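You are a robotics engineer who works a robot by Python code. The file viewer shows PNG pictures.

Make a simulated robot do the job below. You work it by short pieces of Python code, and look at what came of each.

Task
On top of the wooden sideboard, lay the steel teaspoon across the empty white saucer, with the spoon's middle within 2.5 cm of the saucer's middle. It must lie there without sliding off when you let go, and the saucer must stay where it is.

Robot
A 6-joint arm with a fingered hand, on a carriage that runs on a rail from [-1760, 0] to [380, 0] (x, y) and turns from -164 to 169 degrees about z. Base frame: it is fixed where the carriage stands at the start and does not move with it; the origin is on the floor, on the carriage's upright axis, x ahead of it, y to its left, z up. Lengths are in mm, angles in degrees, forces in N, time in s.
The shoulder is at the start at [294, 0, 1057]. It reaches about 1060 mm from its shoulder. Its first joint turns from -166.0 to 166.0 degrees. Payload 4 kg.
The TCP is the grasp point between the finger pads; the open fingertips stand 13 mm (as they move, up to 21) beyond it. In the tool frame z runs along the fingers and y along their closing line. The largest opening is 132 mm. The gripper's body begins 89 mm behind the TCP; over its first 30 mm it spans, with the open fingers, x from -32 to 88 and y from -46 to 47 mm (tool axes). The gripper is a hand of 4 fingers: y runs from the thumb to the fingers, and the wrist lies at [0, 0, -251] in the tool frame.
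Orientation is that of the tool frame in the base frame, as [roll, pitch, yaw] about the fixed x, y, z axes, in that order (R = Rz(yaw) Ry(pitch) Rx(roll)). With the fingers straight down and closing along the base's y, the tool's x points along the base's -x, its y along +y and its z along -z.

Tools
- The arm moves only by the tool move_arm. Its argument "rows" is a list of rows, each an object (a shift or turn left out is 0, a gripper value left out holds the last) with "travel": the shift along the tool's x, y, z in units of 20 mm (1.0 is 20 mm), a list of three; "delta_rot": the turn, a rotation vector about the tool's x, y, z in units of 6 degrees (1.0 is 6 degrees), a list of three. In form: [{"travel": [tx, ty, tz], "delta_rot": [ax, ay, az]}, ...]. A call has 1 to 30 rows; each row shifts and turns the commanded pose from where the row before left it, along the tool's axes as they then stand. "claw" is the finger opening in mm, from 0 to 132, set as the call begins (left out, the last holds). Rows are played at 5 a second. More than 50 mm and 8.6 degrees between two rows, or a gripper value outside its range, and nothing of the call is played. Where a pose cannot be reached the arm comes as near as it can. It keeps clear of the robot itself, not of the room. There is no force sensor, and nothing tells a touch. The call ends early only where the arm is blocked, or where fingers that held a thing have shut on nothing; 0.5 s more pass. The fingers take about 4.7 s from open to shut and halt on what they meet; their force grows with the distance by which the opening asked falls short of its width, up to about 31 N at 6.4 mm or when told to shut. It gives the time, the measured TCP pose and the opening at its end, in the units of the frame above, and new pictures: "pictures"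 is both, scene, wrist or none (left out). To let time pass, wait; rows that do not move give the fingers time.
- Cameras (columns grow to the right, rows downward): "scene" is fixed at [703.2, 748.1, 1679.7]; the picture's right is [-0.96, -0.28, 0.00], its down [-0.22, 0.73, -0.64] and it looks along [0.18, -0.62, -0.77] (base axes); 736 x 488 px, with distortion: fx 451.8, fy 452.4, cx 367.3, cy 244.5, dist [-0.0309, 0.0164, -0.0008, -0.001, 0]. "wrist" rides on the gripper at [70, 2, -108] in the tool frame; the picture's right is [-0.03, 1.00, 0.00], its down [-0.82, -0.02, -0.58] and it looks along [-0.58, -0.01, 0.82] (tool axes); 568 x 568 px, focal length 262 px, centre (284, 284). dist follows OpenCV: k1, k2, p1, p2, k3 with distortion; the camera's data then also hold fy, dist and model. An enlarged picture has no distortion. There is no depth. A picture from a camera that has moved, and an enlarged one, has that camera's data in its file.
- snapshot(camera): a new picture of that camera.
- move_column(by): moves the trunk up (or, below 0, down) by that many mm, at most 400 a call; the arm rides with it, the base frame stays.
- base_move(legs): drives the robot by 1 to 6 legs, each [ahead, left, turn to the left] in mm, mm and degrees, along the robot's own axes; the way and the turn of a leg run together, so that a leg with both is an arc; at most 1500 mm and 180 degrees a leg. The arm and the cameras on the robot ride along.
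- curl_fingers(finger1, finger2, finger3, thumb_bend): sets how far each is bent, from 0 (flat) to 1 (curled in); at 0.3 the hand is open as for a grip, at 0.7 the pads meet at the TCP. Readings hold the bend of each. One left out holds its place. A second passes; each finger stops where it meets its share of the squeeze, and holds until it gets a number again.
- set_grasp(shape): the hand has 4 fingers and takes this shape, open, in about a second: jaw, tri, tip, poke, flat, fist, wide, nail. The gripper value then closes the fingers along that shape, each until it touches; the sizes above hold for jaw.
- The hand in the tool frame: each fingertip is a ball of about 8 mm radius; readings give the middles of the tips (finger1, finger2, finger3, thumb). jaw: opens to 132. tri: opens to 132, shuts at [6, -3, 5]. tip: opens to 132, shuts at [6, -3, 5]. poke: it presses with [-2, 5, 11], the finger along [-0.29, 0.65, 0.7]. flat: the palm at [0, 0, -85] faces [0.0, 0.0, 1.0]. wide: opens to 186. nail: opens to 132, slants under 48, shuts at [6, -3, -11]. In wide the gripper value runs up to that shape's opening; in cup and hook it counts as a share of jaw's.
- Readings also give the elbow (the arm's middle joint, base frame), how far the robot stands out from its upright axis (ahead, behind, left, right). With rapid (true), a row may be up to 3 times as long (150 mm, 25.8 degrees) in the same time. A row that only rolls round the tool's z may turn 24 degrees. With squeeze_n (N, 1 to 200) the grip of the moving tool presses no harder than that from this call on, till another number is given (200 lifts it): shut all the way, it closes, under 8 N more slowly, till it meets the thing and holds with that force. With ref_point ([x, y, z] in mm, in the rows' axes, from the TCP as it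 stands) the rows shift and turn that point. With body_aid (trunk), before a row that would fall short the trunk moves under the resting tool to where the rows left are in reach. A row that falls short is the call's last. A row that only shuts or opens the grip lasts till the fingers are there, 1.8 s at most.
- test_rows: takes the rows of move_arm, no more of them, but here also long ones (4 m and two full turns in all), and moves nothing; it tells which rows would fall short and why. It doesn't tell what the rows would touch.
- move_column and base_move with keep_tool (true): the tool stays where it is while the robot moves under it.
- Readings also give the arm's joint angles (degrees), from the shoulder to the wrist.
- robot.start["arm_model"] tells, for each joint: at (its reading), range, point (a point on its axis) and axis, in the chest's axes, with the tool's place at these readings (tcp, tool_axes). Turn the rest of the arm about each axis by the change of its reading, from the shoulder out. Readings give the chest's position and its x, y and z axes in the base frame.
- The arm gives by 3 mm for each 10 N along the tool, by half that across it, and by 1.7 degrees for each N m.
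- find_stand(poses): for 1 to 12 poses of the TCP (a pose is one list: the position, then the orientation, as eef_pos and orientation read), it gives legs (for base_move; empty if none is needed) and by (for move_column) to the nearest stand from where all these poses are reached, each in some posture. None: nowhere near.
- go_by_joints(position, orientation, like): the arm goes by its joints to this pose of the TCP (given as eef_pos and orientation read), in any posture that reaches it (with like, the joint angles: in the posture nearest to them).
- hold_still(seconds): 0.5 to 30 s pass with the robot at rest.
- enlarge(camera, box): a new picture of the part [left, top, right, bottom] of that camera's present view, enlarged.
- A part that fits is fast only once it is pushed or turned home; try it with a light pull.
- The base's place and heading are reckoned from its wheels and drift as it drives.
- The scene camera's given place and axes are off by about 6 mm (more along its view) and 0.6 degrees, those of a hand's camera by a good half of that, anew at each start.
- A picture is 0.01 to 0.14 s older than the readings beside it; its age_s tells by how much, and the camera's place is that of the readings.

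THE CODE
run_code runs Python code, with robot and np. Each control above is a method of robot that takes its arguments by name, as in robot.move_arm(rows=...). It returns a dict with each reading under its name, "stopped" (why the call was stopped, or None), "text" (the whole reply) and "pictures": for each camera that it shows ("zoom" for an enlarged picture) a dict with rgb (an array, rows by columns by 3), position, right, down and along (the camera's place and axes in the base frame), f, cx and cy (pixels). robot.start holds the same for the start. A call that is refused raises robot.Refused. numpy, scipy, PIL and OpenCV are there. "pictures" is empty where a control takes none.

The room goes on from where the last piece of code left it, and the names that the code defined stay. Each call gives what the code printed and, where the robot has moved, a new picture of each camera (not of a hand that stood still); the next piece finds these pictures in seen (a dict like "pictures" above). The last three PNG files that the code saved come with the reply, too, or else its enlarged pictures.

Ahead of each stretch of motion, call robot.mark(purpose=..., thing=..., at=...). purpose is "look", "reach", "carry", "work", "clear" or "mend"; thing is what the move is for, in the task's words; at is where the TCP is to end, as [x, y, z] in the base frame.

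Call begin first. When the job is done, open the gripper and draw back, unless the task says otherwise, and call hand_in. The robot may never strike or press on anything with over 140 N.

Request:
begin()

```text
The code runs in /workdir/runs/start0.
t: 0.0
eef_pos: [724.4, -189.5, 1040.0]
orientation: [-179.9, 0.0, 180.0]
opening: 131.7
shape: jaw
bend: [0.3, 0.3, 0.3, 0.3]
fingertips: [[17.6, 74.5, 4.2], [-17.6, 73.8, 5.4], [-18.4, -74.2, 5.5], [17.6, -73.9, 5.7]]
joint angles: [23.7, 12.7, 0.0, 110.1, 0.0, 57.2, -113.7]
elbow: [415.6, -51.9, 1462.0]
trunk travel left (down, up): [-372.0, 256.0]
robot x, y, heading: [-0.4, -3.0, 0.1]
stands out: [783.0, 1990.0, 248.0, 272.0]
chest position: [293.4, -0.1, 1057.1]
chest axes: [[1.0, 0.0, 0.0], [0.0, 1.0, 0.0], [0.0, 0.0, 1.0]]
at 0 s; pictures: scene, wrist
```

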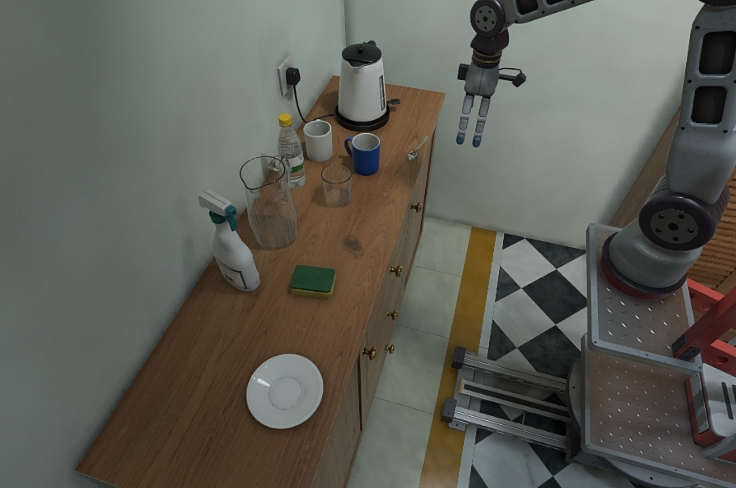

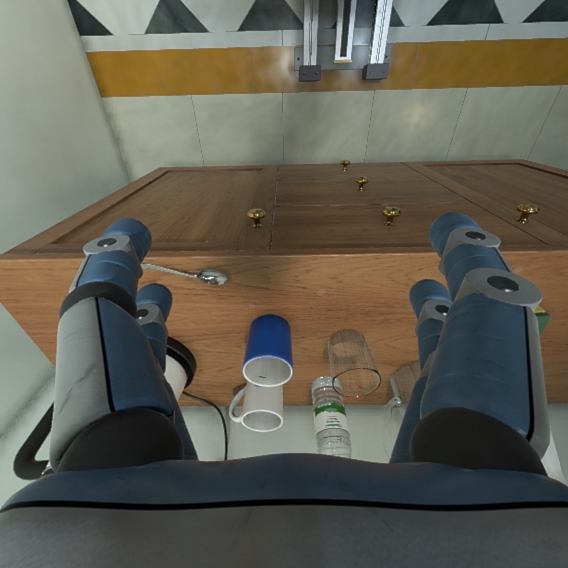

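```python
s=robot.start
print({k:v for k,v in s.items() if k not in('pictures','text')})
for k,p in s['pictures'].items(): print(k,{a:b for a,b in p.items() if a!='rgb'})
z1=robot.enlarge(camera='scene',box=[385,115,455,185])
z2=robot.enlarge(camera='scene',box=[230,340,340,440])
z3=robot.enlarge(camera='wrist',box=[120,215,240,335])
for z in (z1,z2,z3):
    p=z['pictures']['zoom']; print({a:b for a,b in p.items() if a!='rgb'},p['rgb'].shape)
```

```text
{'stopped': None, 't': 0.0, 'eef_pos': [724.4, -189.5, 1040.0], 'orientation': [-179.9, 0.0, 180.0], 'opening': 131.7, 'shape': 'jaw', 'bend': [0.3, 0.3, 0.3, 0.3], 'fingertips': [[17.6, 74.5, 4.2], [-17.6, 73.8, 5.4], [-18.4, -74.2, 5.5], [17.6, -73.9, 5.7]], 'joint angles': [23.7, 12.7, 0.0, 110.1, 0.0, 57.2, -113.7], 'elbow': [415.6, -51.9, 1462.0], 'trunk travel left (down, up)': [-372.0, 256.0], 'robot x, y, heading': [-0.4, -3.0, 0.1], 'stands out': [783.0, 1990.0, 248.0, 272.0], 'chest position': [293.4, -0.1, 1057.1], 'chest axes': [[1.0, 0.0, 0.0], [0.0, 1.0, 0.0], [0.0, 0.0, 1.0]], 'arm_model': {'at': [23.72, 12.7, 0.0, 110.14, -0.01, 57.16, -113.72], 'range': [[-164.0, 164.0], [-84.0, 118.0], [0.0, 0.0], [2.0, 147.0], [-164.0, 164.0], [-115.0, 115.0], [-172.0, 172.0]], 'point': [[0.0, 0.0, -162.5], [0.0, 0.0, 0.0], [25.6, -11.2, 124.1], [121.1, -53.2, 404.8], [233.5, -102.6, 373.2], [430.2, -189.0, 234.6], [430.2, -189.0, 164.6]], 'axis': [[0.0, 0.0, -1.0], [0.4023, 0.9155, 0.0], [0.0, 0.0, 0.0], [0.4023, 0.9155, 0.0], [0.7692, -0.338, -0.5423], [0.4022, 0.9155, -0.0001], [0.0, -0.0001, -1.0]], 'slides': [False, False, False, False, False, False, False], 'tcp': [430.2, -189.1, -16.8], 'tool_axes': [[-1.0, 0.0, 0.0], [0.0, 1.0, -0.0001], [0.0, -0.0001, -1.0]]}}
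scene {'position': array([ 703.2,  748.1, 1679.7]), 'right': array([-0.9597, -0.281 ,  0.    ]), 'down': array([-0.2152,  0.7349, -0.6431]), 'along': array([ 0.1807, -0.6172, -0.7658]), 'f': 451.8, 'cx': 367.3, 'cy': 244.5, 'fy': 452.4, 'dist': array([-0.0309,  0.0164, -0.0008, -0.001 ,  0.    ]), 'model': 'radial', 'age_s': 0.057}
wrist {'position': array([ 654. , -188.5, 1148.3]), 'right': array([ 0.0257,  0.9997, -0.0015]), 'down': array([ 0.816 , -0.0201,  0.5778]), 'along': array([ 0.5776, -0.0161, -0.8162]), 'f': 261.5, 'cx': 284.0, 'cy': 284.0, 'age_s': 0.046}
{'position': array([ 703.2,  748.1, 1679.7]), 'right': array([-0.9597, -0.281 ,  0.    ]), 'down': array([-0.2152,  0.7349, -0.6431]), 'along': array([ 0.1807, -0.6172, -0.7658]), 'f': 3128.0, 'cx': 1.5, 'cy': 897.8, 'age_s': 0.057} (486, 736, 3)
{'position': array([ 703.2,  748.1, 1679.7]), 'right': array([-0.9597, -0.281 ,  0.    ]), 'down': array([-0.2152,  0.7349, -0.6431]), 'along': array([ 0.1807, -0.6172, -0.7658]), 'f': 2169.4, 'cx': 765.3, 'cy': -458.7, 'age_s': 0.057} (486, 736, 3)
{'position': array([ 654. , -188.5, 1148.3]), 'right': array([ 0.0257,  0.9997, -0.0015]), 'down': array([ 0.816 , -0.0201,  0.5778]), 'along': array([ 0.5776, -0.0161, -0.8162]), 'f': 1237.8, 'cx': 776.3, 'cy': 326.6, 'age_s': 0.046} (568, 568, 3)
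at 0 s; pictures: 002_zoom.png, 003_zoom.png, 004_zoom.png
```

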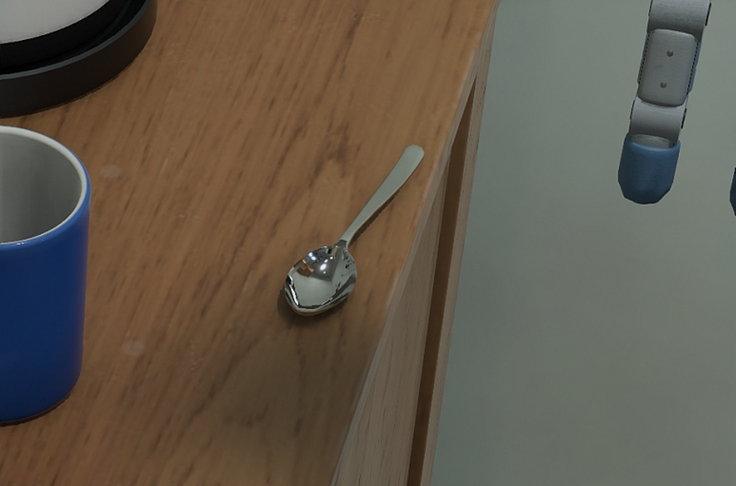

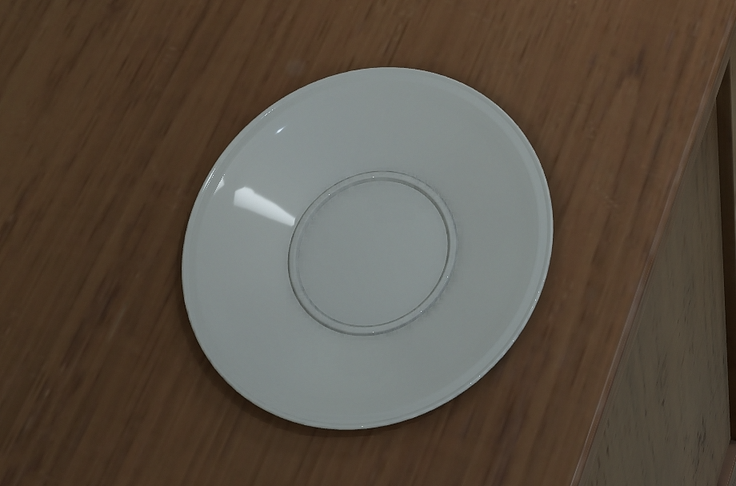

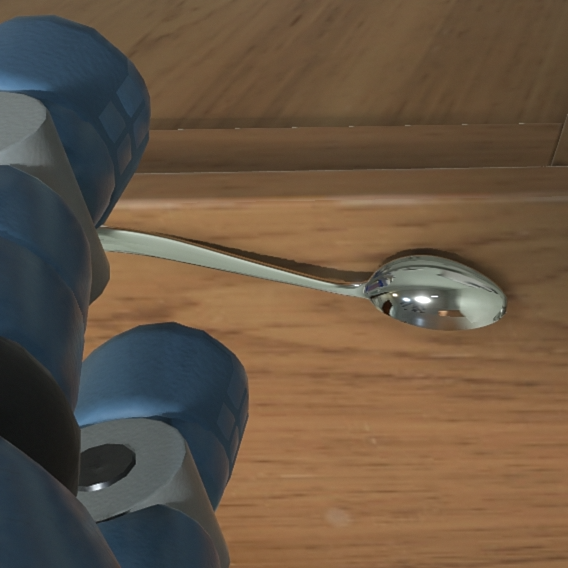

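```python
import cv2
from PIL import Image
from scipy.spatial.transform import Rotation as Rot
def ray(p,u,v):
    if 'dist' in p:
        K=np.array([[p['f'],0,p['cx']],[0,p.get('fy',p['f']),p['cy']],[0,0,1]])
        x,y=cv2.undistortPoints(np.array([[[u,v]]],float),K,np.array(p['dist']))[0,0]
    else: x,y=(u-p['cx'])/p['f'],(v-p['cy'])/p['f']
    d=p['along']+x*p['right']+y*p['down']
    return np.array(p['position'],float),d/np.linalg.norm(d)
def onz(p,u,v,z):
    o,d=ray(p,u,v); return o+d*(z-o[2])/d[2]
def tri(*rs):
    A=np.zeros((3,3));b=np.zeros(3)
    for o,d in rs:
        M=np.eye(3)-np.outer(d,d);A+=M;b+=M@o
    X=np.linalg.solve(A,b)
    return X,[round(float(np.linalg.norm(np.cross(X-o,d))),1) for o,d in rs]
def proj(p,X):
    v=np.array(X,float)-p['position'];x=v@p['right']/(v@p['along']);y=v@p['down']/(v@p['along'])
    if 'dist' in p:
        k1,k2,p1,p2,k3=p['dist'];r=x*x+y*y;c=1+k1*r+k2*r*r
        x,y=x*c+2*p1*x*y+p2*(r+2*x*x),y*c+p1*(r+2*y*y)+2*p2*x*y
    return np.array([p['cx']+p['f']*x,p['cy']+p.get('fy',p['f'])*y])
np.set_printoptions(precision=1,suppress=True)
Z1,Z2,Z3=[z['pictures']['zoom'] for z in (z1,z2,z3)]
S0,W0=s['pictures']['scene'],s['pictures']['wrist']
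print('neck',tri(ray(Z1,343,243),ray(Z3,365,291)))
print('tip',tri(ray(Z1,298,314),ray(Z3,507,305)))
print('spot',tri(ray(Z1,133,348),ray(Z3,338,517)))
print('mug',tri(ray(S0,365.5,141),ray(W0,268,371)))
print('mugw',tri(ray(S0,317.5,128),ray(W0,262,420)))
print('knob',tri(ray(S0,418,207),ray(W0,256,213)))
print('knob',tri(ray(S0,398,271),ray(W0,392,211)))
print('knob',tri(ray(S0,372,353),ray(W0,528,209)))
za=robot.enlarge(camera='scene',box=[310,100,470,260])['pictures']['zoom']
zb=robot.enlarge(camera='wrist',box=[190,220,410,440])['pictures']['zoom']
```

```text
neck (array([ 862.6, -321.3,  835.1]), [3.0, 3.0])
tip (array([ 872.9, -280.2,  827.6]), [2.1, 2.1])
spot (array([ 974.1, -352.2,  771.6]), [34.0, 34.0])
mug (array([ 990.8, -224.1,  906.8]), [5.8, 5.8])
mugw (array([1140.1, -245. ,  904.1]), [6.5, 6.5])
knob (array([ 827.5, -246.1,  679.7]), [3.2, 3.2])
knob (array([830.3,   6.4, 674.2]), [1.6, 1.6])
knob (array([833.5, 261.2, 669. ]), [0.3, 0.3])
at 0 s; pictures: 005_zoom.png, 006_zoom.png
```

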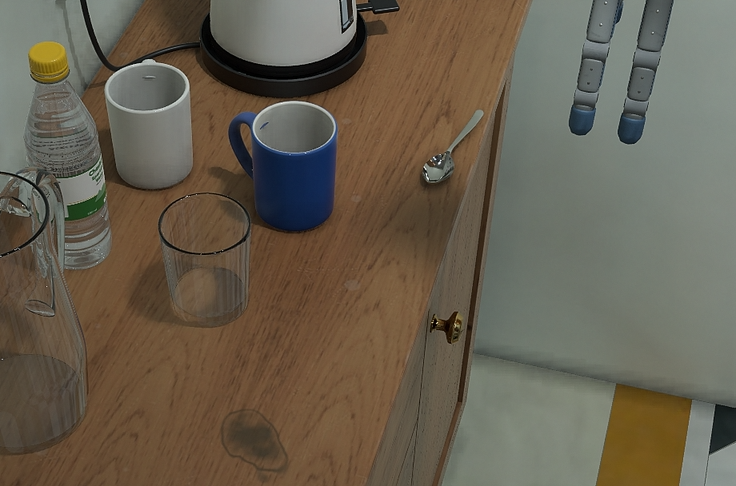

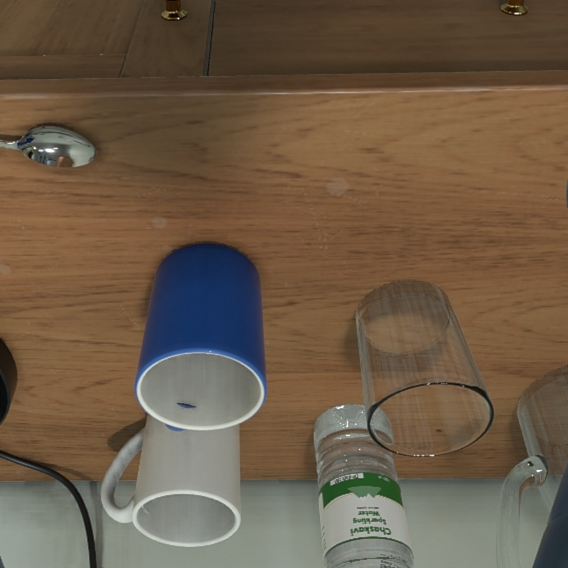

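```python
print(tri(ray(za,356,198),ray(zb,159,222)))
print(tri(ray(za,352,285),ray(zb,337,186)))
print(tri(ray(Z1,111,171),ray(Z3,338,517)))
for z in (815,820,825,830):
    print(z,'S tip',onz(Z1,298,314,z+6),'neck',onz(Z1,343,243,z+6),'end',onz(Z1,416,147,z+3))
    print(z,'W tip',onz(Z3,507,305,z+6),'neck',onz(Z3,365,291,z+6),'end~',onz(Z3,100,238,z+3))
    print('  edge S',onz(Z1,494,0,z),onz(Z1,331,470,z),onz(Z2,730,30,z),onz(Z2,570,480,z),'W',onz(Z3,140,202,z),onz(zb,560,90,z))
    print('  saucer',onz(Z2,372,252,z+5))
    pts=np.array([onz(Z2,u,v,z+18) for u,v in [(385,67),(553,220),(345,429),(182,265),(260,114),(500,107),(490,367),(230,385)]])
    A=np.c_[2*pts[:,:2],np.ones(len(pts))];c=np.linalg.lstsq(A,(pts[:,:2]**2).sum(1),rcond=None)[0];print('  rim',c[:2],np.sqrt(c[2]+c[0]**2+c[1]**2))
# hand check in scene camera
R0=Rot.from_euler('xyz',s['orientation'],degrees=True).as_matrix()
for t in s['fingertips']:
    X=np.array(s['eef_pos'])+R0@t; print(X,proj(za,X),proj(S0,X),proj(W0,X))
zc=robot.enlarge(camera='scene',box=[440,70,520,160])['pictures']['zoom']
for t in s['fingertips']:
    X=np.array(s['eef_pos'])+R0@t; print(proj(zc,X))
```

```text
(array([ 936.3, -251.5,  816.4]), [3.4, 3.4])
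(array([ 910.3, -137.6,  814. ]), [2.2, 2.2])
(array([ 975.6, -362.1,  817.2]), [4.5, 4.5])
815 S tip [ 875.9 -290.4  821. ] neck [ 867.8 -342.6  821. ] end [ 851.4 -422.8  818. ]
815 W tip [ 875.  -280.9  821. ] neck [ 868.5 -325.2  821. ] end~ [ 848.8 -404.7  818. ]
  edge S [ 839.1 -549.8  815. ] [ 842.3 -205.2  815. ] [843.6 323.6 815. ] [847.3 521.2 815. ] W [ 838.  -389.9  815. ] [842.6 -16.1 815. ]
  saucer [953.4 461.5 820. ]
  rim [953.3 460.9] 74.13334306390159
820 S tip [ 874.9 -284.4  826. ] neck [ 866.8 -336.3  826. ] end [ 850.6 -416.   823. ]
820 W tip [ 871.6 -279.5  826. ] neck [ 865.3 -323.1  826. ] end~ [ 845.8 -401.5  823. ]
  edge S [ 838.3 -542.3  820. ] [ 841.5 -199.7  820. ] [842.8 326.  820. ] [846.5 522.6 820. ] W [ 835.2 -386.9  820. ] [839.8 -18.6 820. ]
  saucer [951.9 463.2 825. ]
  rim [951.8 462.6] 73.69556496620847
825 S tip [ 873.9 -278.3  831. ] neck [ 865.9 -329.9  831. ] end [ 849.7 -409.2  828. ]
825 W tip [ 868.3 -278.1  831. ] neck [ 862.  -321.1  831. ] end~ [ 842.9 -398.2  828. ]
  edge S [ 837.6 -534.8  825. ] [ 840.7 -194.2  825. ] [842.  328.5 825. ] [845.6 523.9 825. ] W [ 832.5 -383.9  825. ] [837.  -21.2 825. ]
  saucer [950.5 464.9 830. ]
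  rim [950.3 464.3] 73.25778686851164
830 S tip [ 872.9 -272.3  836. ] neck [ 864.9 -323.6  836. ] end [ 848.9 -402.4  833. ]
830 W tip [ 864.9 -276.7  836. ] neck [ 858.7 -319.   836. ] end~ [ 839.9 -394.9  833. ]
  edge S [ 836.8 -527.3  830. ] [ 839.9 -188.7  830. ] [841.1 331.  830. ] [844.8 525.2 830. ] W [ 829.7 -380.9  830. ] [834.2 -23.8 830. ]
  saucer [949.  466.5 835. ]
  rim [948.9 466. ] 72.82000877081305
[ 706.8 -115.  1035.7] [617.6 144.5] [472.2 147.4] [445.8 233.4]
[ 742.  -115.7 1034.5] [570.7 137. ] [456.8 144.9] [421.9 292.4]
[ 742.8 -263.7 1034.6] [598.3  28.8] [465.7 109.4] [153.1 298.9]
[ 706.8 -263.4 1034.4] [642.2  36.3] [480.1 112. ] [130.1 239.5]
[324.  418.4]
[241.3 405.2]
[290.  214.3]
[367.5 227.6]
at 0 s; pictures: 007_zoom.png
```

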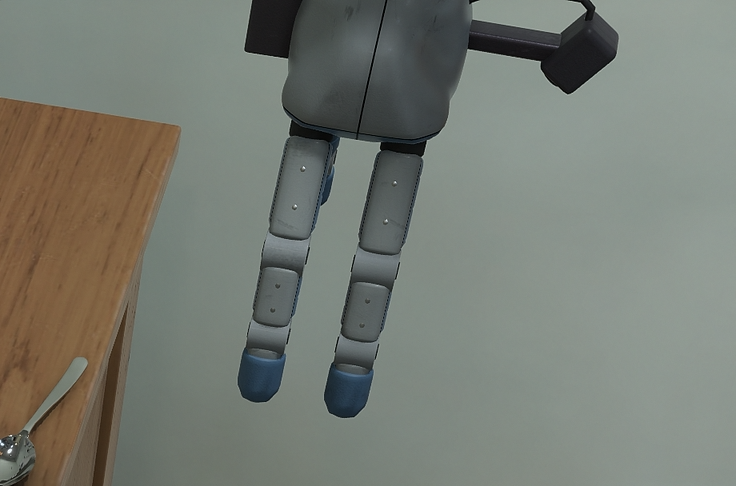

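```python
def Rdown(a):  # tool x at heading a (deg), z down
    a=np.radians(a);x=np.array([np.cos(a),np.sin(a),0]);z=np.array([0,0,-1.]);return np.c_[x,np.cross(z,x),z]
def eul(R): return list(Rot.from_matrix(R).as_euler('xyz',degrees=True))
poses=[[862,-345,815]+eul(Rdown(78)),[862,-345,950]+eul(Rdown(78)),[960,465,825]+eul(Rdown(90)),[960,465,960]+eul(Rdown(90))]
print(robot.find_stand(poses=poses)['text'])
zd=robot.enlarge(camera='wrist',box=[80,200,200,340])['pictures']['zoom']
ze=robot.enlarge(camera='wrist',box=[390,195,510,335])['pictures']['zoom']
for t in s['fingertips']:
    X=np.array(s['eef_pos'])+R0@t; print(proj(zd,X),proj(ze,X))
```

```text
legs: [[225.1, 0.0, 0.0]]
by: 0.0
[1524.5  135.4] [266.8 155.7]
[1427.9  374.8] [170.2 395.1]
[337.  401.4] [-920.7  421.7]
[243.7 160.3] [-1014.    180.6]
at 0 s; pictures: scene, wrist, 009_zoom.png, 010_zoom.png
```

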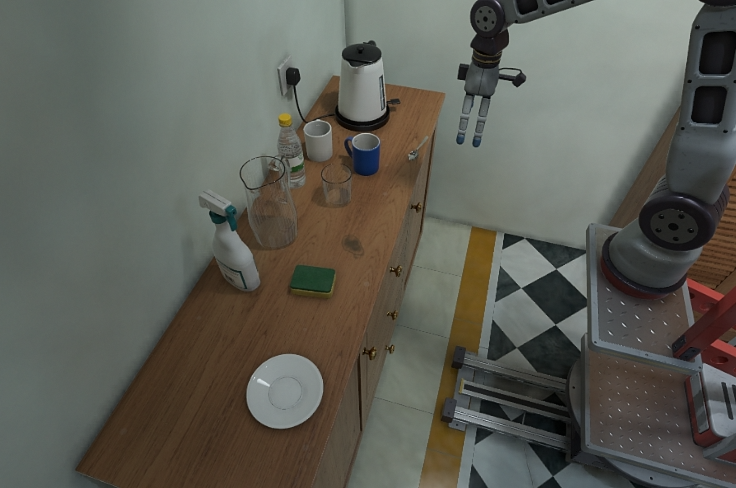

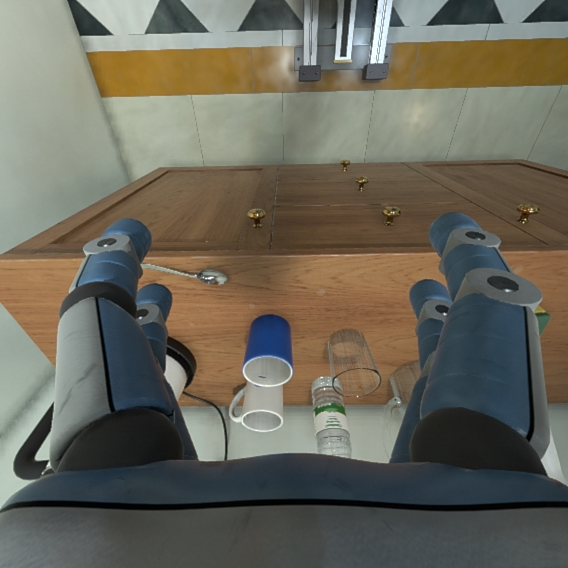

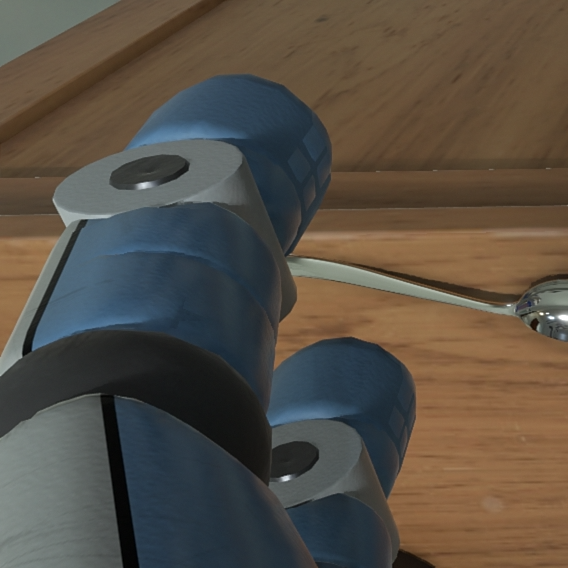

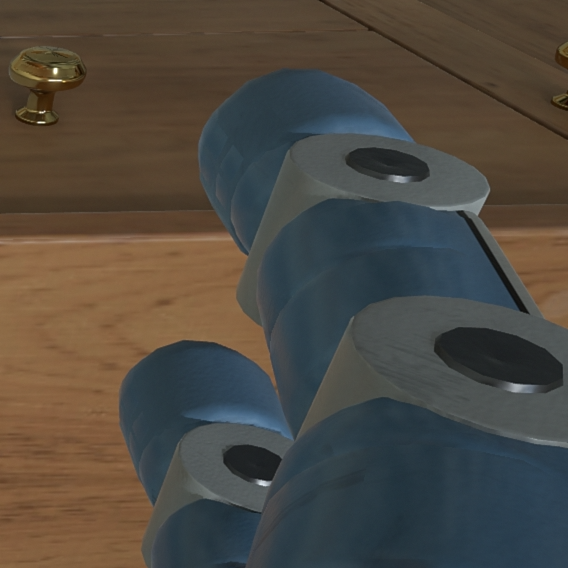

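```python
robot.mark(purpose='reach',thing='steel teaspoon',at=[862,-345,825])
r=robot.base_move(legs=[[140,0,0]]);print(r['text'])
r=robot.set_grasp(shape='nail');print(r['text'])
W1=robot.snapshot(camera='wrist')['pictures']['wrist']
c=proj(W1,[862,-345,820]);print(c)
zf=robot.enlarge(camera='wrist',box=[max(0,int(c[0]-110)),max(0,int(c[1]-90)),max(0,int(c[0]-110))+240,max(0,int(c[1]-90))+240])['pictures']['zoom']
```

```text
t: 1.5
eef_pos: [863.7, -190.4, 1041.1]
orientation: [-179.9, 0.0, 180.0]
opening: 131.7
shape: jaw
bend: [0.3, 0.3, 0.3, 0.3]
fingertips: [[17.6, 74.5, 4.2], [-17.6, 73.8, 5.4], [-18.4, -74.2, 5.5], [17.6, -73.9, 5.7]]
joint angles: [23.7, 12.7, 0.0, 110.1, 0.0, 57.2, -113.7]
elbow: [555.7, -52.7, 1462.4]
trunk travel left (down, up): [-372.0, 256.0]
robot x, y, heading: [140.1, 1.4, -0.1]
stands out: [783.0, 2130.0, 248.0, 272.0]
chest position: [433.1, 0.1, 1057.1]
chest axes: [[1.0, 0.0, 0.0], [0.0, 1.0, 0.0], [0.0, 0.0, 1.0]]
t: 2.4
eef_pos: [863.9, -188.7, 1040.1]
orientation: [-179.9, 0.0, 180.0]
opening: 131.7
shape: nail
bend: [0.3, 0.3, 0.3, 0.3]
fingertips: [[17.6, 74.5, 4.2], [-17.6, 73.8, 5.4], [-18.4, -74.2, 5.5], [17.6, -73.9, 5.7]]
joint angles: [23.7, 12.7, 0.0, 110.1, 0.0, 57.2, -113.7]
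elbow: [555.7, -52.7, 1462.4]
trunk travel left (down, up): [-372.0, 256.0]
robot x, y, heading: [143.0, -0.7, -0.3]
stands out: [783.0, 2130.0, 248.0, 272.0]
chest position: [433.6, 0.5, 1056.8]
chest axes: [[1.0, 0.0, 0.0], [0.0, 1.0, 0.0], [0.0, 0.0, 1.0]]
[153.  171.9]
at 2 s; pictures: scene, wrist, 015_zoom.png
```

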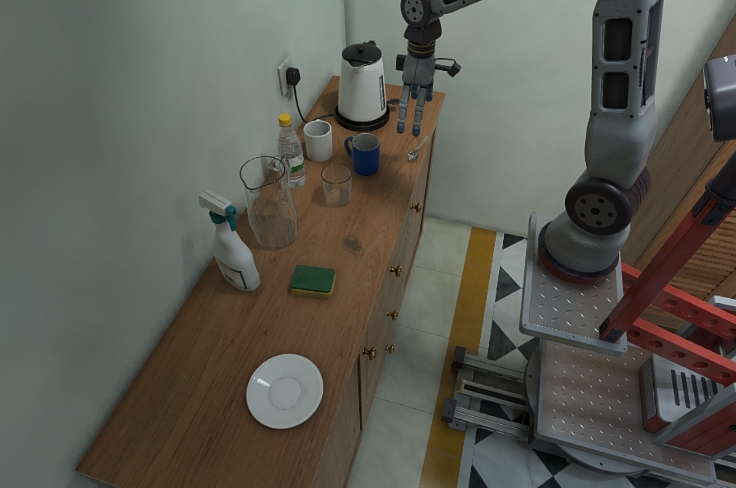

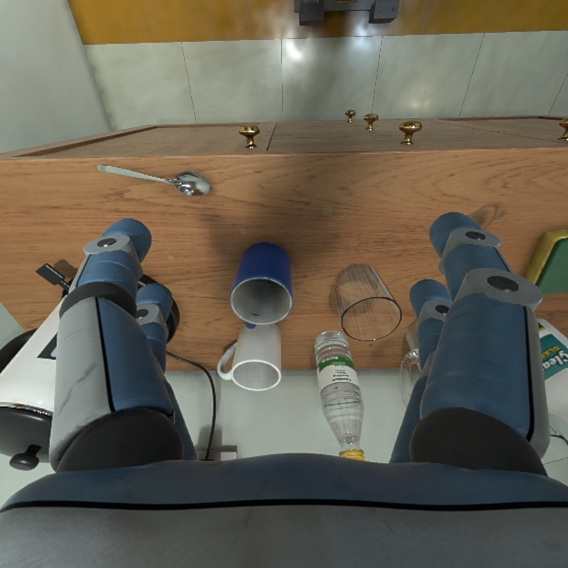

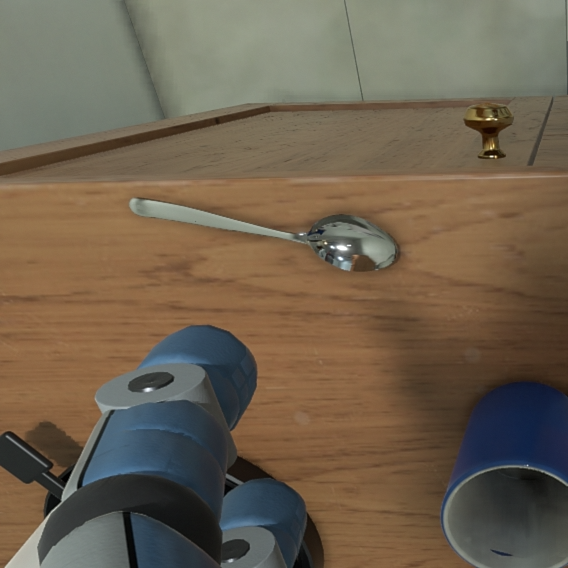

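```python
print('spot',tri(ray(zf,472,355),ray(zb,159,222)))
print('spot',tri(ray(zf,302,418),ray(Z3,338,517)))
print('neck',tri(ray(zf,307,239),ray(Z3,365,291)))
print('tip',tri(ray(zf,399,252),ray(Z3,507,305)))
print('end',onz(zf,130,205,820))
zg=robot.enlarge(camera='wrist',box=[90,115,220,245])['pictures']['zoom']
print(W1['position'],zf['position'],zg['position'])
```

```text
spot (array([ 950.7, -253.5,  794.1]), [0.4, 0.4])
spot (array([ 991.9, -369.9,  794.3]), [0.3, 0.3])
neck (array([ 876.8, -330.2,  808.2]), [0.4, 0.4])
tip (array([ 885.6, -284.3,  805.1]), [1.0, 1.0])
end [ 855.6 -408.1  820. ]
[ 795.8 -187.7 1148.5] [ 795.8 -187.7 1148.5] [ 795.8 -187.7 1148.5]
at 2 s; pictures: 017_zoom.png
```

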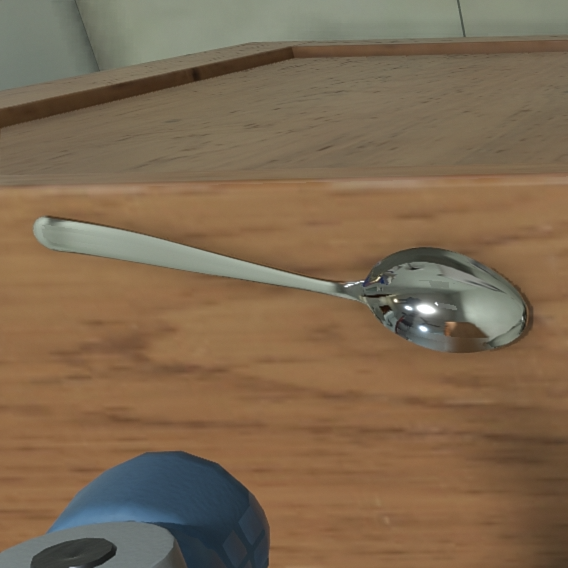

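```python
def pose(r): return np.array(r['eef_pos'],float),Rot.from_euler('xyz',r['orientation'],degrees=True).as_matrix()
def rows_from(P,R,seq):
    rows=[]
    for Pn,Rn in seq:
        rows.append({'travel':[float(a) for a in R.T@(Pn-P)/20],'delta_rot':[float(a) for a in Rot.from_matrix(R.T@Rn).as_rotvec(degrees=True)/6]})
        P,R=Pn,Rn
    return rows
def line(P,R,P1,R1,n,ease=True):
    rv=Rot.from_matrix(R.T@R1).as_rotvec();seq=[]
    for i in range(1,n+1):
        t=i/n
        if ease:t=t*t*(3-2*t)
        seq.append((P+(np.array(P1)-P)*t,R@Rot.from_rotvec(rv*t).as_matrix()))
    return seq
P,R=pose(r)
rows=rows_from(P,R,line(P,R,np.array([870,-356,875.]),Rdown(78.5),20))
print(robot.test_rows(rows=rows)['text'])
robot.mark(purpose='reach',thing='steel teaspoon',at=[870,-356,805])
r=robot.move_arm(rows=rows,claw=20);print(r['text'])
```

```text
every row is in reach
fingertips at the last pose, as now bent (base frame): [[946.0, -353.0, 870.0], [939.0, -388.0, 869.0], [794.0, -359.0, 870.0], [801.0, -324.0, 870.0]]
t: 6.7
eef_pos: [870.1, -355.4, 874.7]
orientation: [-179.8, -0.2, 78.6]
opening: 19.1
shape: nail
bend: [0.7, 0.7, 0.7, 0.54]
fingertips: [[18.0, 18.2, -10.9], [-17.4, 18.0, -10.6], [-18.8, -18.7, -11.9], [17.9, -18.6, -10.8]]
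joint angles: [39.3, 35.9, 0.0, 101.7, 0.2, 42.7, -28.1]
elbow: [652.9, -183.9, 1379.3]
joints allow a turn about the tool's z of: [200.0, -140.0]
trunk travel left (down, up): [-372.0, 256.0]
robot x, y, heading: [143.0, -0.7, -0.3]
stands out: [804.0, 2130.0, 248.0, 420.0]
chest position: [433.6, 0.5, 1056.8]
chest axes: [[1.0, 0.0, 0.0], [0.0, 1.0, 0.0], [0.0, 0.0, 1.0]]
at 7 s; pictures: scene, wrist
```

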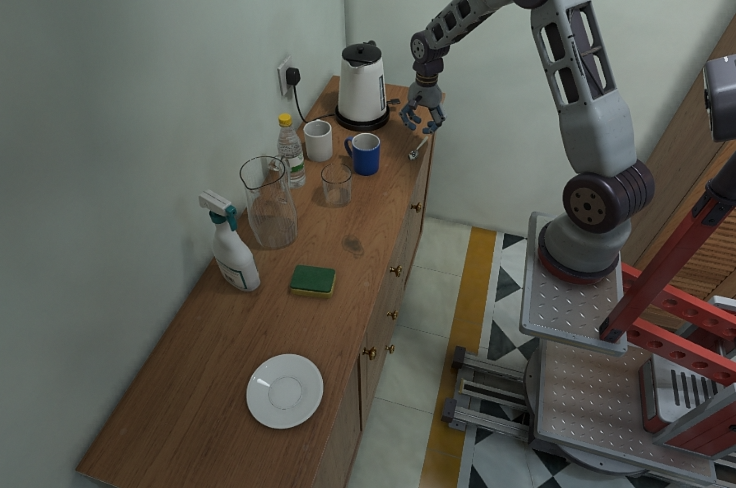

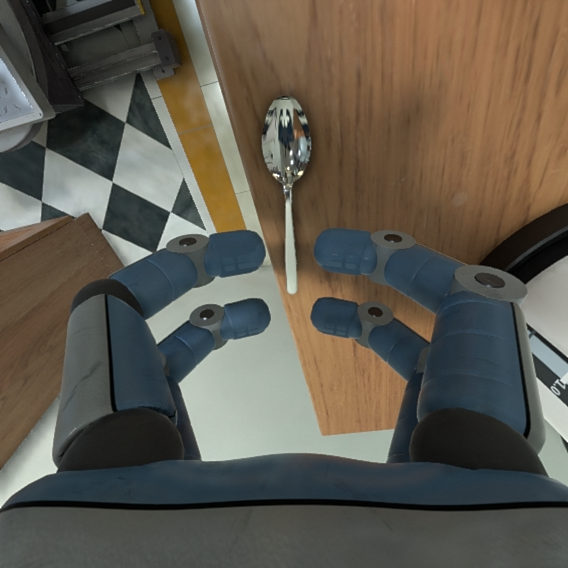

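```python
W2=seen['wrist'];S2=seen['scene'];r2=r
zh=robot.enlarge(camera='wrist',box=[170,85,410,345])['pictures']['zoom']
zi=robot.enlarge(camera='scene',box=[385,85,465,170])['pictures']['zoom']
zj=robot.enlarge(camera='wrist',box=[300,30,540,270])['pictures']['zoom']
for X in ([950.7,-253.5,794.1],[991.9,-369.9,794.3]): print(proj(zj,X))
P,R=pose(r)
for t in r['fingertips']:
    X=P+R@t; print(X,proj(zh,X),proj(zi,X))
```

```text
[ 234.8 -125.2]
[366.8 392.1]
[ 891.5 -341.4  885.6] [361.  355.3] [283.2 263.8]
[ 884.3 -376.1  885.2] [349.5 494.7] [311.5 228.2]
[ 848.1 -370.2  886.6] [188. 506.] [378.1 244.1]
[ 855.4 -334.2  885.6] [168.4 359.7] [349.6 284. ]
at 7 s; pictures: 021_zoom.png, 022_zoom.png, 023_zoom.png
```

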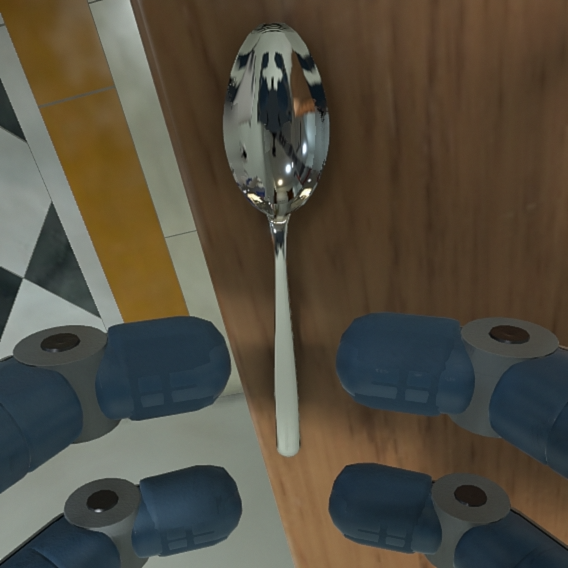

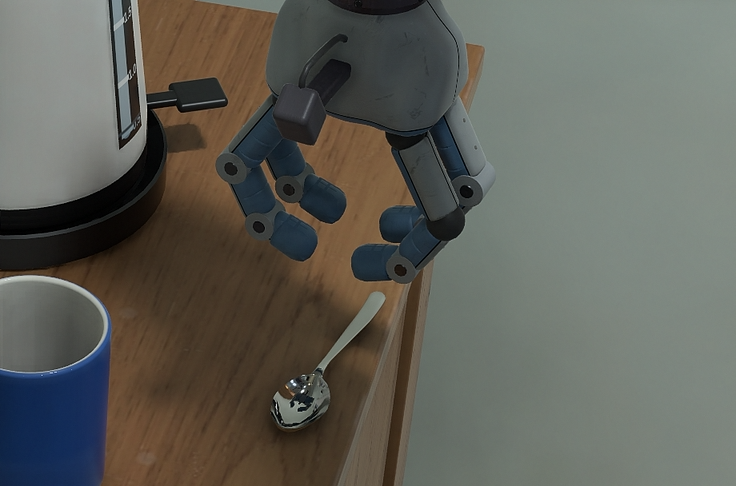

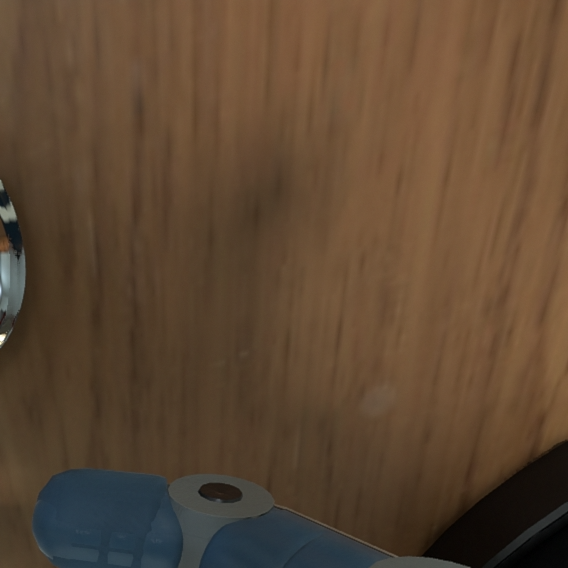

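```python
from scipy.optimize import least_squares
def fix(p,e):
    q=dict(p);B=np.c_[p['right'],p['down'],p['along']]
    q['position']=np.array(p['position'])+B@e[:3]
    B2=B@Rot.from_rotvec(e[3:6],degrees=True).as_matrix()
    q['right'],q['down'],q['along']=B2.T
    return q
# (picture, kind, u, v): kind s = scene, 0/1/2 = wrist views
obs={'spotA':[(za,'s',356,198),(Z1,'s',133,348),(zb,0,159,222),(zf,1,472,355)],
 'spotB':[(za,'s',352,285),(zb,0,337,186)],
 'spotC':[(Z1,'s',111,171),(Z3,0,338,517),(zf,1,302,418),(zj,2,378,401)],
 'speck':[(Z3,0,373,440),(zg,1,386,521),(zj,2,244,354)],
 'neck':[(Z1,'s',343,243),(Z3,0,365,291),(zg,1,363,291),(zh,2,279,217)],
 'tip':[(Z1,'s',300,313),(Z3,0,507,305),(zg,1,529,316),(zh,2,273,23)],
 'end':[(Z1,'s',416,146),(zg,1,34,229),(zh,2,288,457)],
 'knob1':[(S0,'s',418,207),(W0,0,256,213),(W1,1,249,129)],
 'knob2':[(S0,'s',398,271),(W0,0,392,211),(W1,1,411,126)],
 'knob3':[(S0,'s',372,353),(W0,0,528,209)],
 'corner':[(zc,'s',181,125),(W2,2,323,435.5)]}
P2,R2=pose(r2)
known=[(zh,2,P2+R2@[18,0,-11],283.5,363,4),(zh,2,P2+R2@[-18,0,-11],285.5,506,4),
 (zc,'s',np.array([706.8,-115.,1035.7]),347,398,5),(zc,'s',np.array([742.,-115.7,1034.5]),259,383,5),
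 (zi,'s',P2+R2@[18,18.3,-11],301,244,5),(zi,'s',P2+R2@[18,-18.3,-11],367,262,5),(zi,'s',P2+R2@[-18,18.3,-11],330,206,5),(zi,'s',P2+R2@[-18,-18.3,-11],395,224,5)]
names=list(obs)
def cam(p,k,x):
    if k=='s':return fix(p,x[:6])
    q=fix(p,x[6:12]);q['position']=q['position']+x[13+3*k:16+3*k];return q
NV=3
def res(x):
    out=list(x[:6]/[5,5,8,.5,.5,.5])+list(x[6:12]/[3,3,4,.3,.3,.3])+list(x[13:13+3*NV]/1.0)
    for i,n in enumerate(names):
        X=x[13+3*NV+3*i:16+3*NV+3*i]
        for p,k,u,v in obs[n]:
            out+=list((proj(cam(p,k,x),X)-[u,v])/(2 if p['f']>500 else 1))
        if n.startswith('sp') or n=='corner':out.append((X[2]-x[12])/(.2 if n!='corner' else 1.5))
    for p,k,X,u,v,sg in known: out+=list((proj(cam(p,k,x),X+(x[13+3*k:16+3*k] if k!='s' else 0))-[u,v])/sg)
    return np.array(out)
x0=np.r_[np.zeros(12),798,np.zeros(3*NV),np.concatenate([tri(*[ray(p,u,v) for p,k,u,v in obs[n]])[0] for n in names])]
sol=least_squares(res,x0);x=sol.x
sd=np.sqrt(np.diag(np.linalg.inv(sol.jac.T@sol.jac)))
np.set_printoptions(precision=2)
print(sol.cost,len(sol.fun),x[:6],x[6:12],'top',x[12],sd[12],x[13:22])
for i,n in enumerate(names):print(n,x[22+3*i:25+3*i],sd[22+3*i:25+3*i],'tool',R2.T@(x[22+3*i:25+3*i]-P2))
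top=x[12]
q=cam(zh,2,x)
print('edge',[onz(q,u,v,top) for u,v in [(145,0),(228,310),(300,560)]])
q=cam(zg,1,x);print('edge',[onz(q,u,v,top) for u,v in [(30,190),(500,180)]])
q=cam(Z2,'s',x)
print('saucer well',onz(q,372,252,top+6))
for h in (12,16,20):
    pts=np.array([onz(q,u,v,top+h) for u,v in [(385,67),(553,220),(345,429),(182,265),(260,114),(500,107),(490,367),(230,385)]])
    A=np.c_[2*pts[:,:2],np.ones(len(pts))];c=np.linalg.lstsq(A,(pts[:,:2]**2).sum(1),rcond=None)[0];print('  rim',c[:2],np.sqrt(c[2]+c[0]**2+c[1]**2))
```

```text
8.399453623245417 110 [-3.5   2.2  -1.42 -0.41 -0.19 -0.25] [-3.36 -1.32  1.28 -0.13  0.03 -0.12] top 798.5483316232566 1.9734970050190512 [ 0.85  0.54  0.19 -0.71 -0.54 -0.17 -0.05 -0.28  0.23]
spotA [ 947.79 -255.64  798.55] [1.17 1.36 1.97] tool [112.88  56.7   76.35]
spotB [ 919.83 -137.46  798.55] [1.65 1.61 1.98] tool [223.2    5.94  76.91]
spotC [ 988.91 -370.24  798.55] [1.25 1.47 1.98] tool [  8.67 119.66  75.77]
speck [ 950.27 -348.25  798.55] [1.06 1.31 1.98] tool [22.59 77.44 75.96]
neck [ 874.61 -330.48  813.52] [0.82 1.14 1.83] tool [25.1  -0.29 61.27]
tip [ 883.21 -286.28  809.42] [0.83 1.   1.76] tool [70.12 -0.58 65.52]
end [ 858.74 -423.35  802.01] [0.91 2.16 2.62] tool [-69.11   2.55  72.44]
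knob1 [ 834.39 -250.67  657.03] [1.64 1.9  5.01] tool [ 94.85 -54.95 218.2 ]
knob2 [836.17   9.69 657.79] [1.9  2.09 3.96] tool [ 350.42 -104.66  218.5 ]
knob3 [837.78 268.29 656.76] [2.76 3.17 4.17] tool [ 604.23 -154.19  220.59]
corner [ 849.09 -689.76  798.35] [1.7  4.34 2.41] tool [-332.18   45.75   75.03]
edge [array([ 852.18, -274.39,  798.55]), array([ 850.85, -360.23,  798.55]), array([ 851.19, -486.62,  798.55])]
edge [array([ 849.04, -422.21,  798.55]), array([ 849.71, -290.44,  798.55])]
saucer well [959.21 468.17 804.55]
  rim [961.22 465.1 ] 75.72841958656456
  rim [960.05 466.42] 75.37977114083444
  rim [958.87 467.74] 75.0311226950868
at 7 s; pictures: none, as the robot has not moved
```

```python
G={n:x[22+3*i:25+3*i] for i,n in enumerate(names)}
ax=G['tip']-G['end'];ax[2]=0;ax/=np.linalg.norm(ax);nrm=np.array([ax[1],-ax[0],0]);mid=(G['tip']+G['end'])/2
print(np.degrees(np.arctan2(ax[1],ax[0])),mid,(G['neck']-mid)@nrm)
def onplane(q,u,v):
    o,d=ray(q,u,v);return o+d*((mid-o)@nrm)/(d@nrm)
q=cam(Z3,0,x)
for u,v in [(105,239),(150,245),(200,256),(250,269),(300,281),(340,289),(365,291),(507,305)]:
    X=onplane(q,u,v);print(round((X-mid)@ax,1),round(X[2]-top,1))
print()
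q=cam(Z1,'s',x)
for u,v in [(416,146),(405,167),(390,188),(372,208),(355,228),(343,243),(300,313)]:
    X=onplane(q,u,v);print(round((X-mid)@ax,1),round(X[2]-top,1))
Image.fromarray(Z3['rgb'][190:360,80:530]).resize((1350,510),Image.LANCZOS).save('a.png')
zk=robot.enlarge(camera='scene',box=[398,105,448,140])['pictures']['zoom']
Image.fromarray(zk['rgb']).save('b.png')
zl=robot.enlarge(camera='wrist',box=[230,220,350,340])['pictures']['zoom']
Image.fromarray(zl['rgb']).save('c.png')
```

```text
79.87846400701278 [ 870.97 -354.82  805.72] -0.7012436600699306
-62.3 2.9
-48.0 3.1
-31.1 5.7
-13.9 9.4
3.0 12.6
16.2 14.2
24.0 13.6
69.5 11.4

-65.8 6.1
-53.4 2.8
-35.4 3.6
-13.3 7.9
7.0 11.1
20.9 12.8
67.4 8.4
at 7 s; pictures: a.png, b.png, c.png
```

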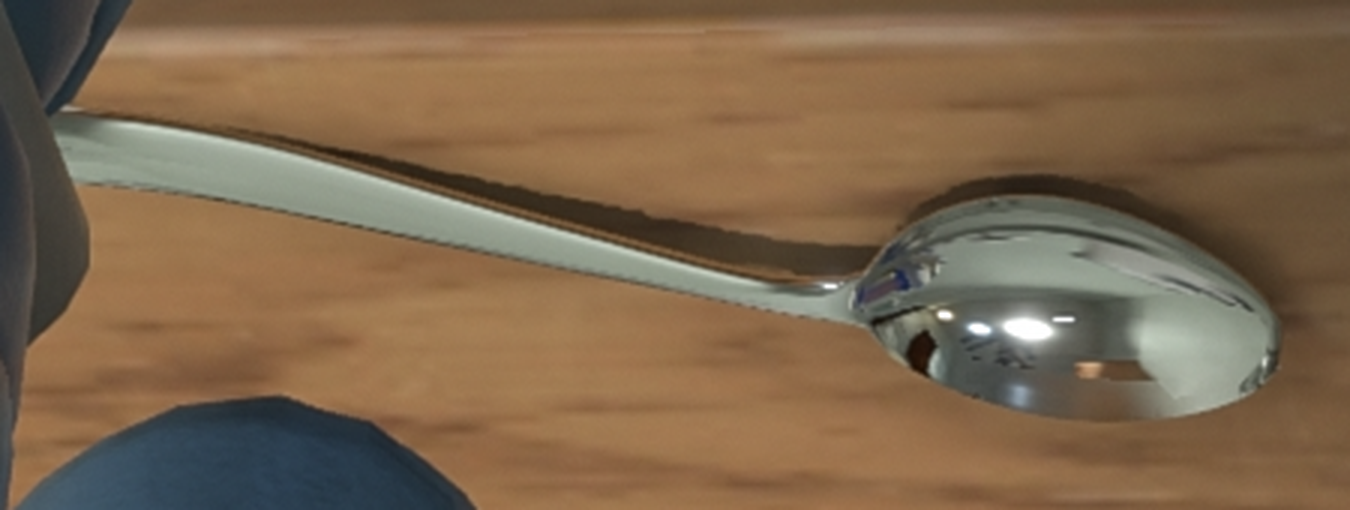

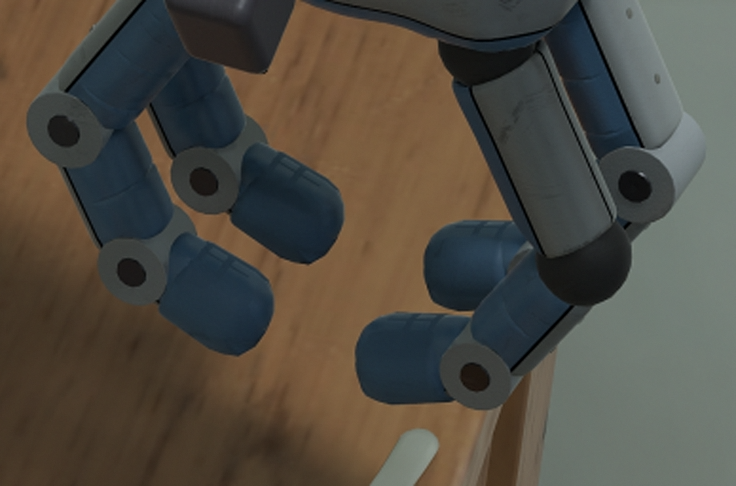

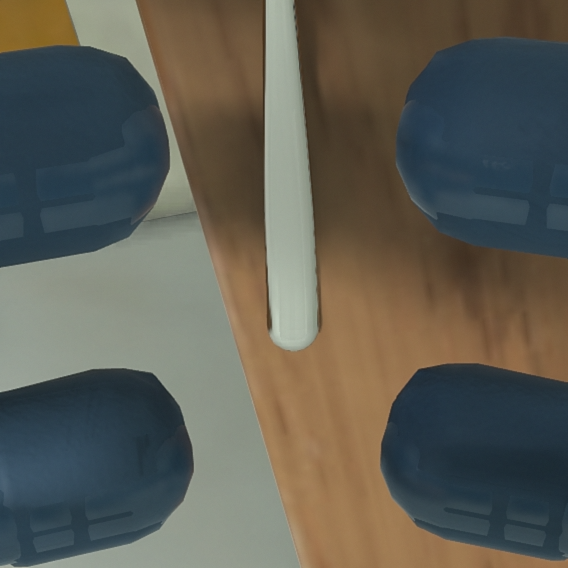

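```python
Rg=Rdown(79.9)
Pg=mid-3*ax-0.2*nrm;Pg[2]=802
P,R=pose(r)
robot.mark(purpose='reach',thing='steel teaspoon',at=[float(Pg[0]),float(Pg[1]),796])
r=robot.move_arm(rows=rows_from(P,R,line(P,R,Pg,Rg,9)));print(r['text'],Pg)
r3=r
zm=robot.enlarge(camera='wrist',box=[150,90,430,390])['pictures']['zoom']
zn=robot.enlarge(camera='scene',box=[390,120,450,170])['pictures']['zoom']
zo=robot.enlarge(camera='wrist',box=[340,40,568,268])['pictures']['zoom']
for n in ('tip','neck','end'): print(n,proj(fix(zm,x[6:12]),G[n]))
for n in ('speck','spotC'): print(n,proj(fix(zo,x[6:12]),G[n]))
```

```text
t: 8.8
eef_pos: [871.3, -359.2, 801.6]
orientation: [-180.0, 0.2, 79.7]
opening: 19.1
shape: nail
bend: [0.7, 0.7, 0.7, 0.54]
fingertips: [[18.0, 18.2, -10.9], [-17.4, 18.0, -10.6], [-18.8, -18.7, -11.9], [17.9, -18.6, -10.8]]
joint angles: [39.3, 42.9, 0.0, 102.5, -0.3, 34.5, -28.8]
elbow: [681.7, -204.5, 1338.3]
joints allow a turn about the tool's z of: [200.0, -140.0]
trunk travel left (down, up): [-372.0, 256.0]
robot x, y, heading: [143.0, -0.7, -0.3]
stands out: [804.0, 2130.0, 248.0, 420.0]
chest position: [433.6, 0.5, 1056.8]
chest axes: [[1.0, 0.0, 0.0], [0.0, 1.0, 0.0], [0.0, 0.0, 1.0]] [ 870.25 -357.74  802.  ]
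tip [274.5   -5.07]
neck [276.26 269.18]
end [284.24 515.67]
speck [305.87 454.8 ]
spotC [501.29 524.4 ]
at 9 s; pictures: scene, wrist, 027_zoom.png, 028_zoom.png, 029_zoom.png
```

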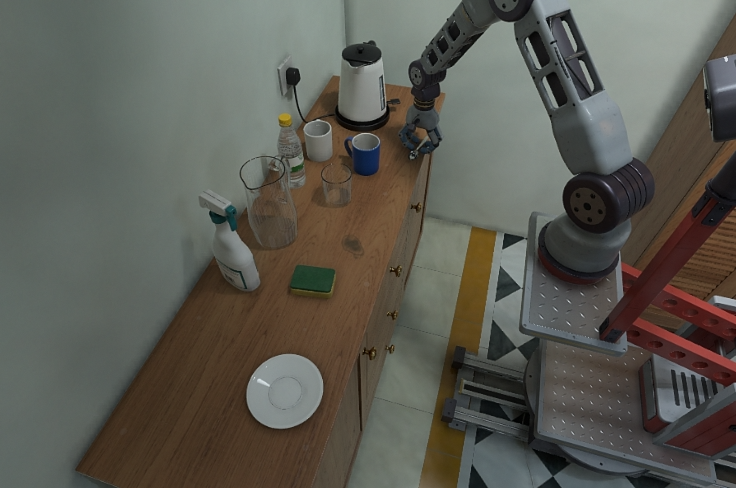

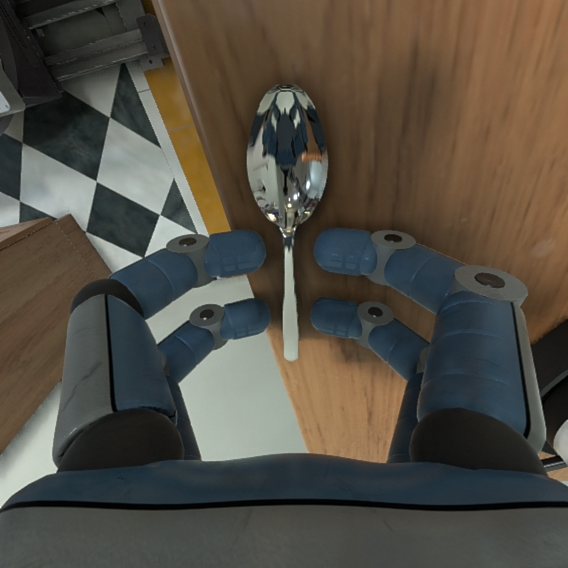

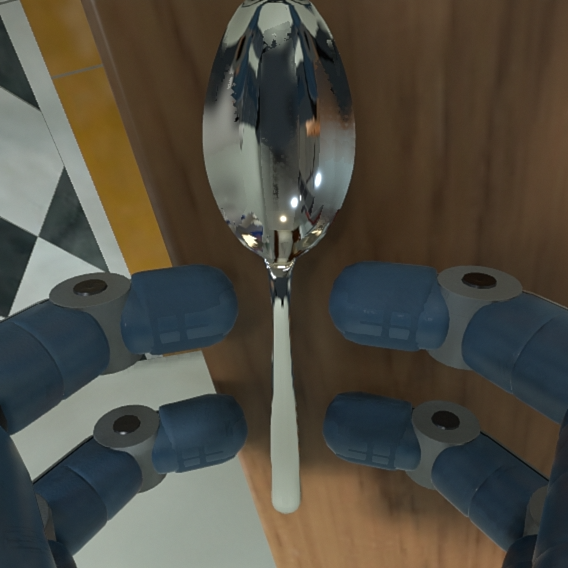

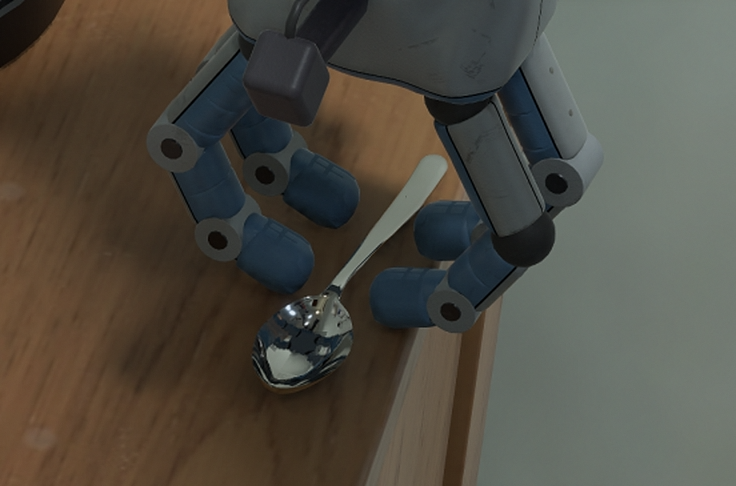

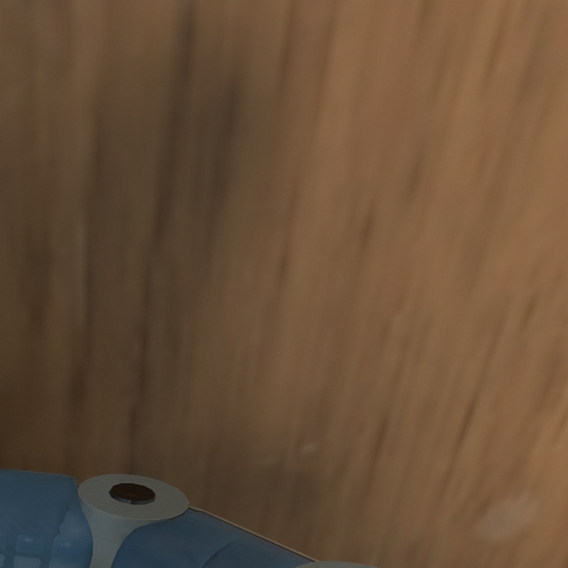

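```python
W3=seen['wrist']
obs['speck'].append((zo,3,310,448));obs['spotC'].append((zo,3,508,519))
obs['neck']+=[(zm,3,281,264),(zn,'s',333,290)];obs['end']+=[(zm,3,286,514),(zn,'s',438,155)];obs['tip'].append((W3,3,286,84))
P3,R3=pose(r3)
NV=4
x0=np.r_[x[:22],0,0,0,x[22:]]
sol=least_squares(res,x0);x=sol.x
sd=np.sqrt(np.diag(np.linalg.inv(sol.jac.T@sol.jac)))
print(sol.cost,len(sol.fun),x[:6],x[6:12],'top',x[12],sd[12],x[13:25])
G={n:x[25+3*i:28+3*i] for i,n in enumerate(names)}
for n in ('tip','neck','end'):print(n,G[n],R3.T@(G[n]-P3-x[22:25]))
top=x[12]
```

```text
11.461287904760805 127 [-3.69  2.35 -3.03 -0.43 -0.2  -0.26] [-3.48 -1.1   1.61 -0.09  0.06 -0.15] top 798.1436414126572 1.7712615349632592 [ 0.91  0.5   0.26 -0.65 -0.5  -0.29  0.21 -0.    0.25 -0.54 -0.48  0.22]
tip [ 883.15 -286.26  809.28] [74.43 -0.94 -7.72]
neck [ 874.97 -330.38  813.54] [ 29.54  -1.1  -11.83]
end [ 859.   -422.87  802.32] [-64.28  -0.27  -0.28]
at 9 s; pictures: none, as the robot has not moved
```

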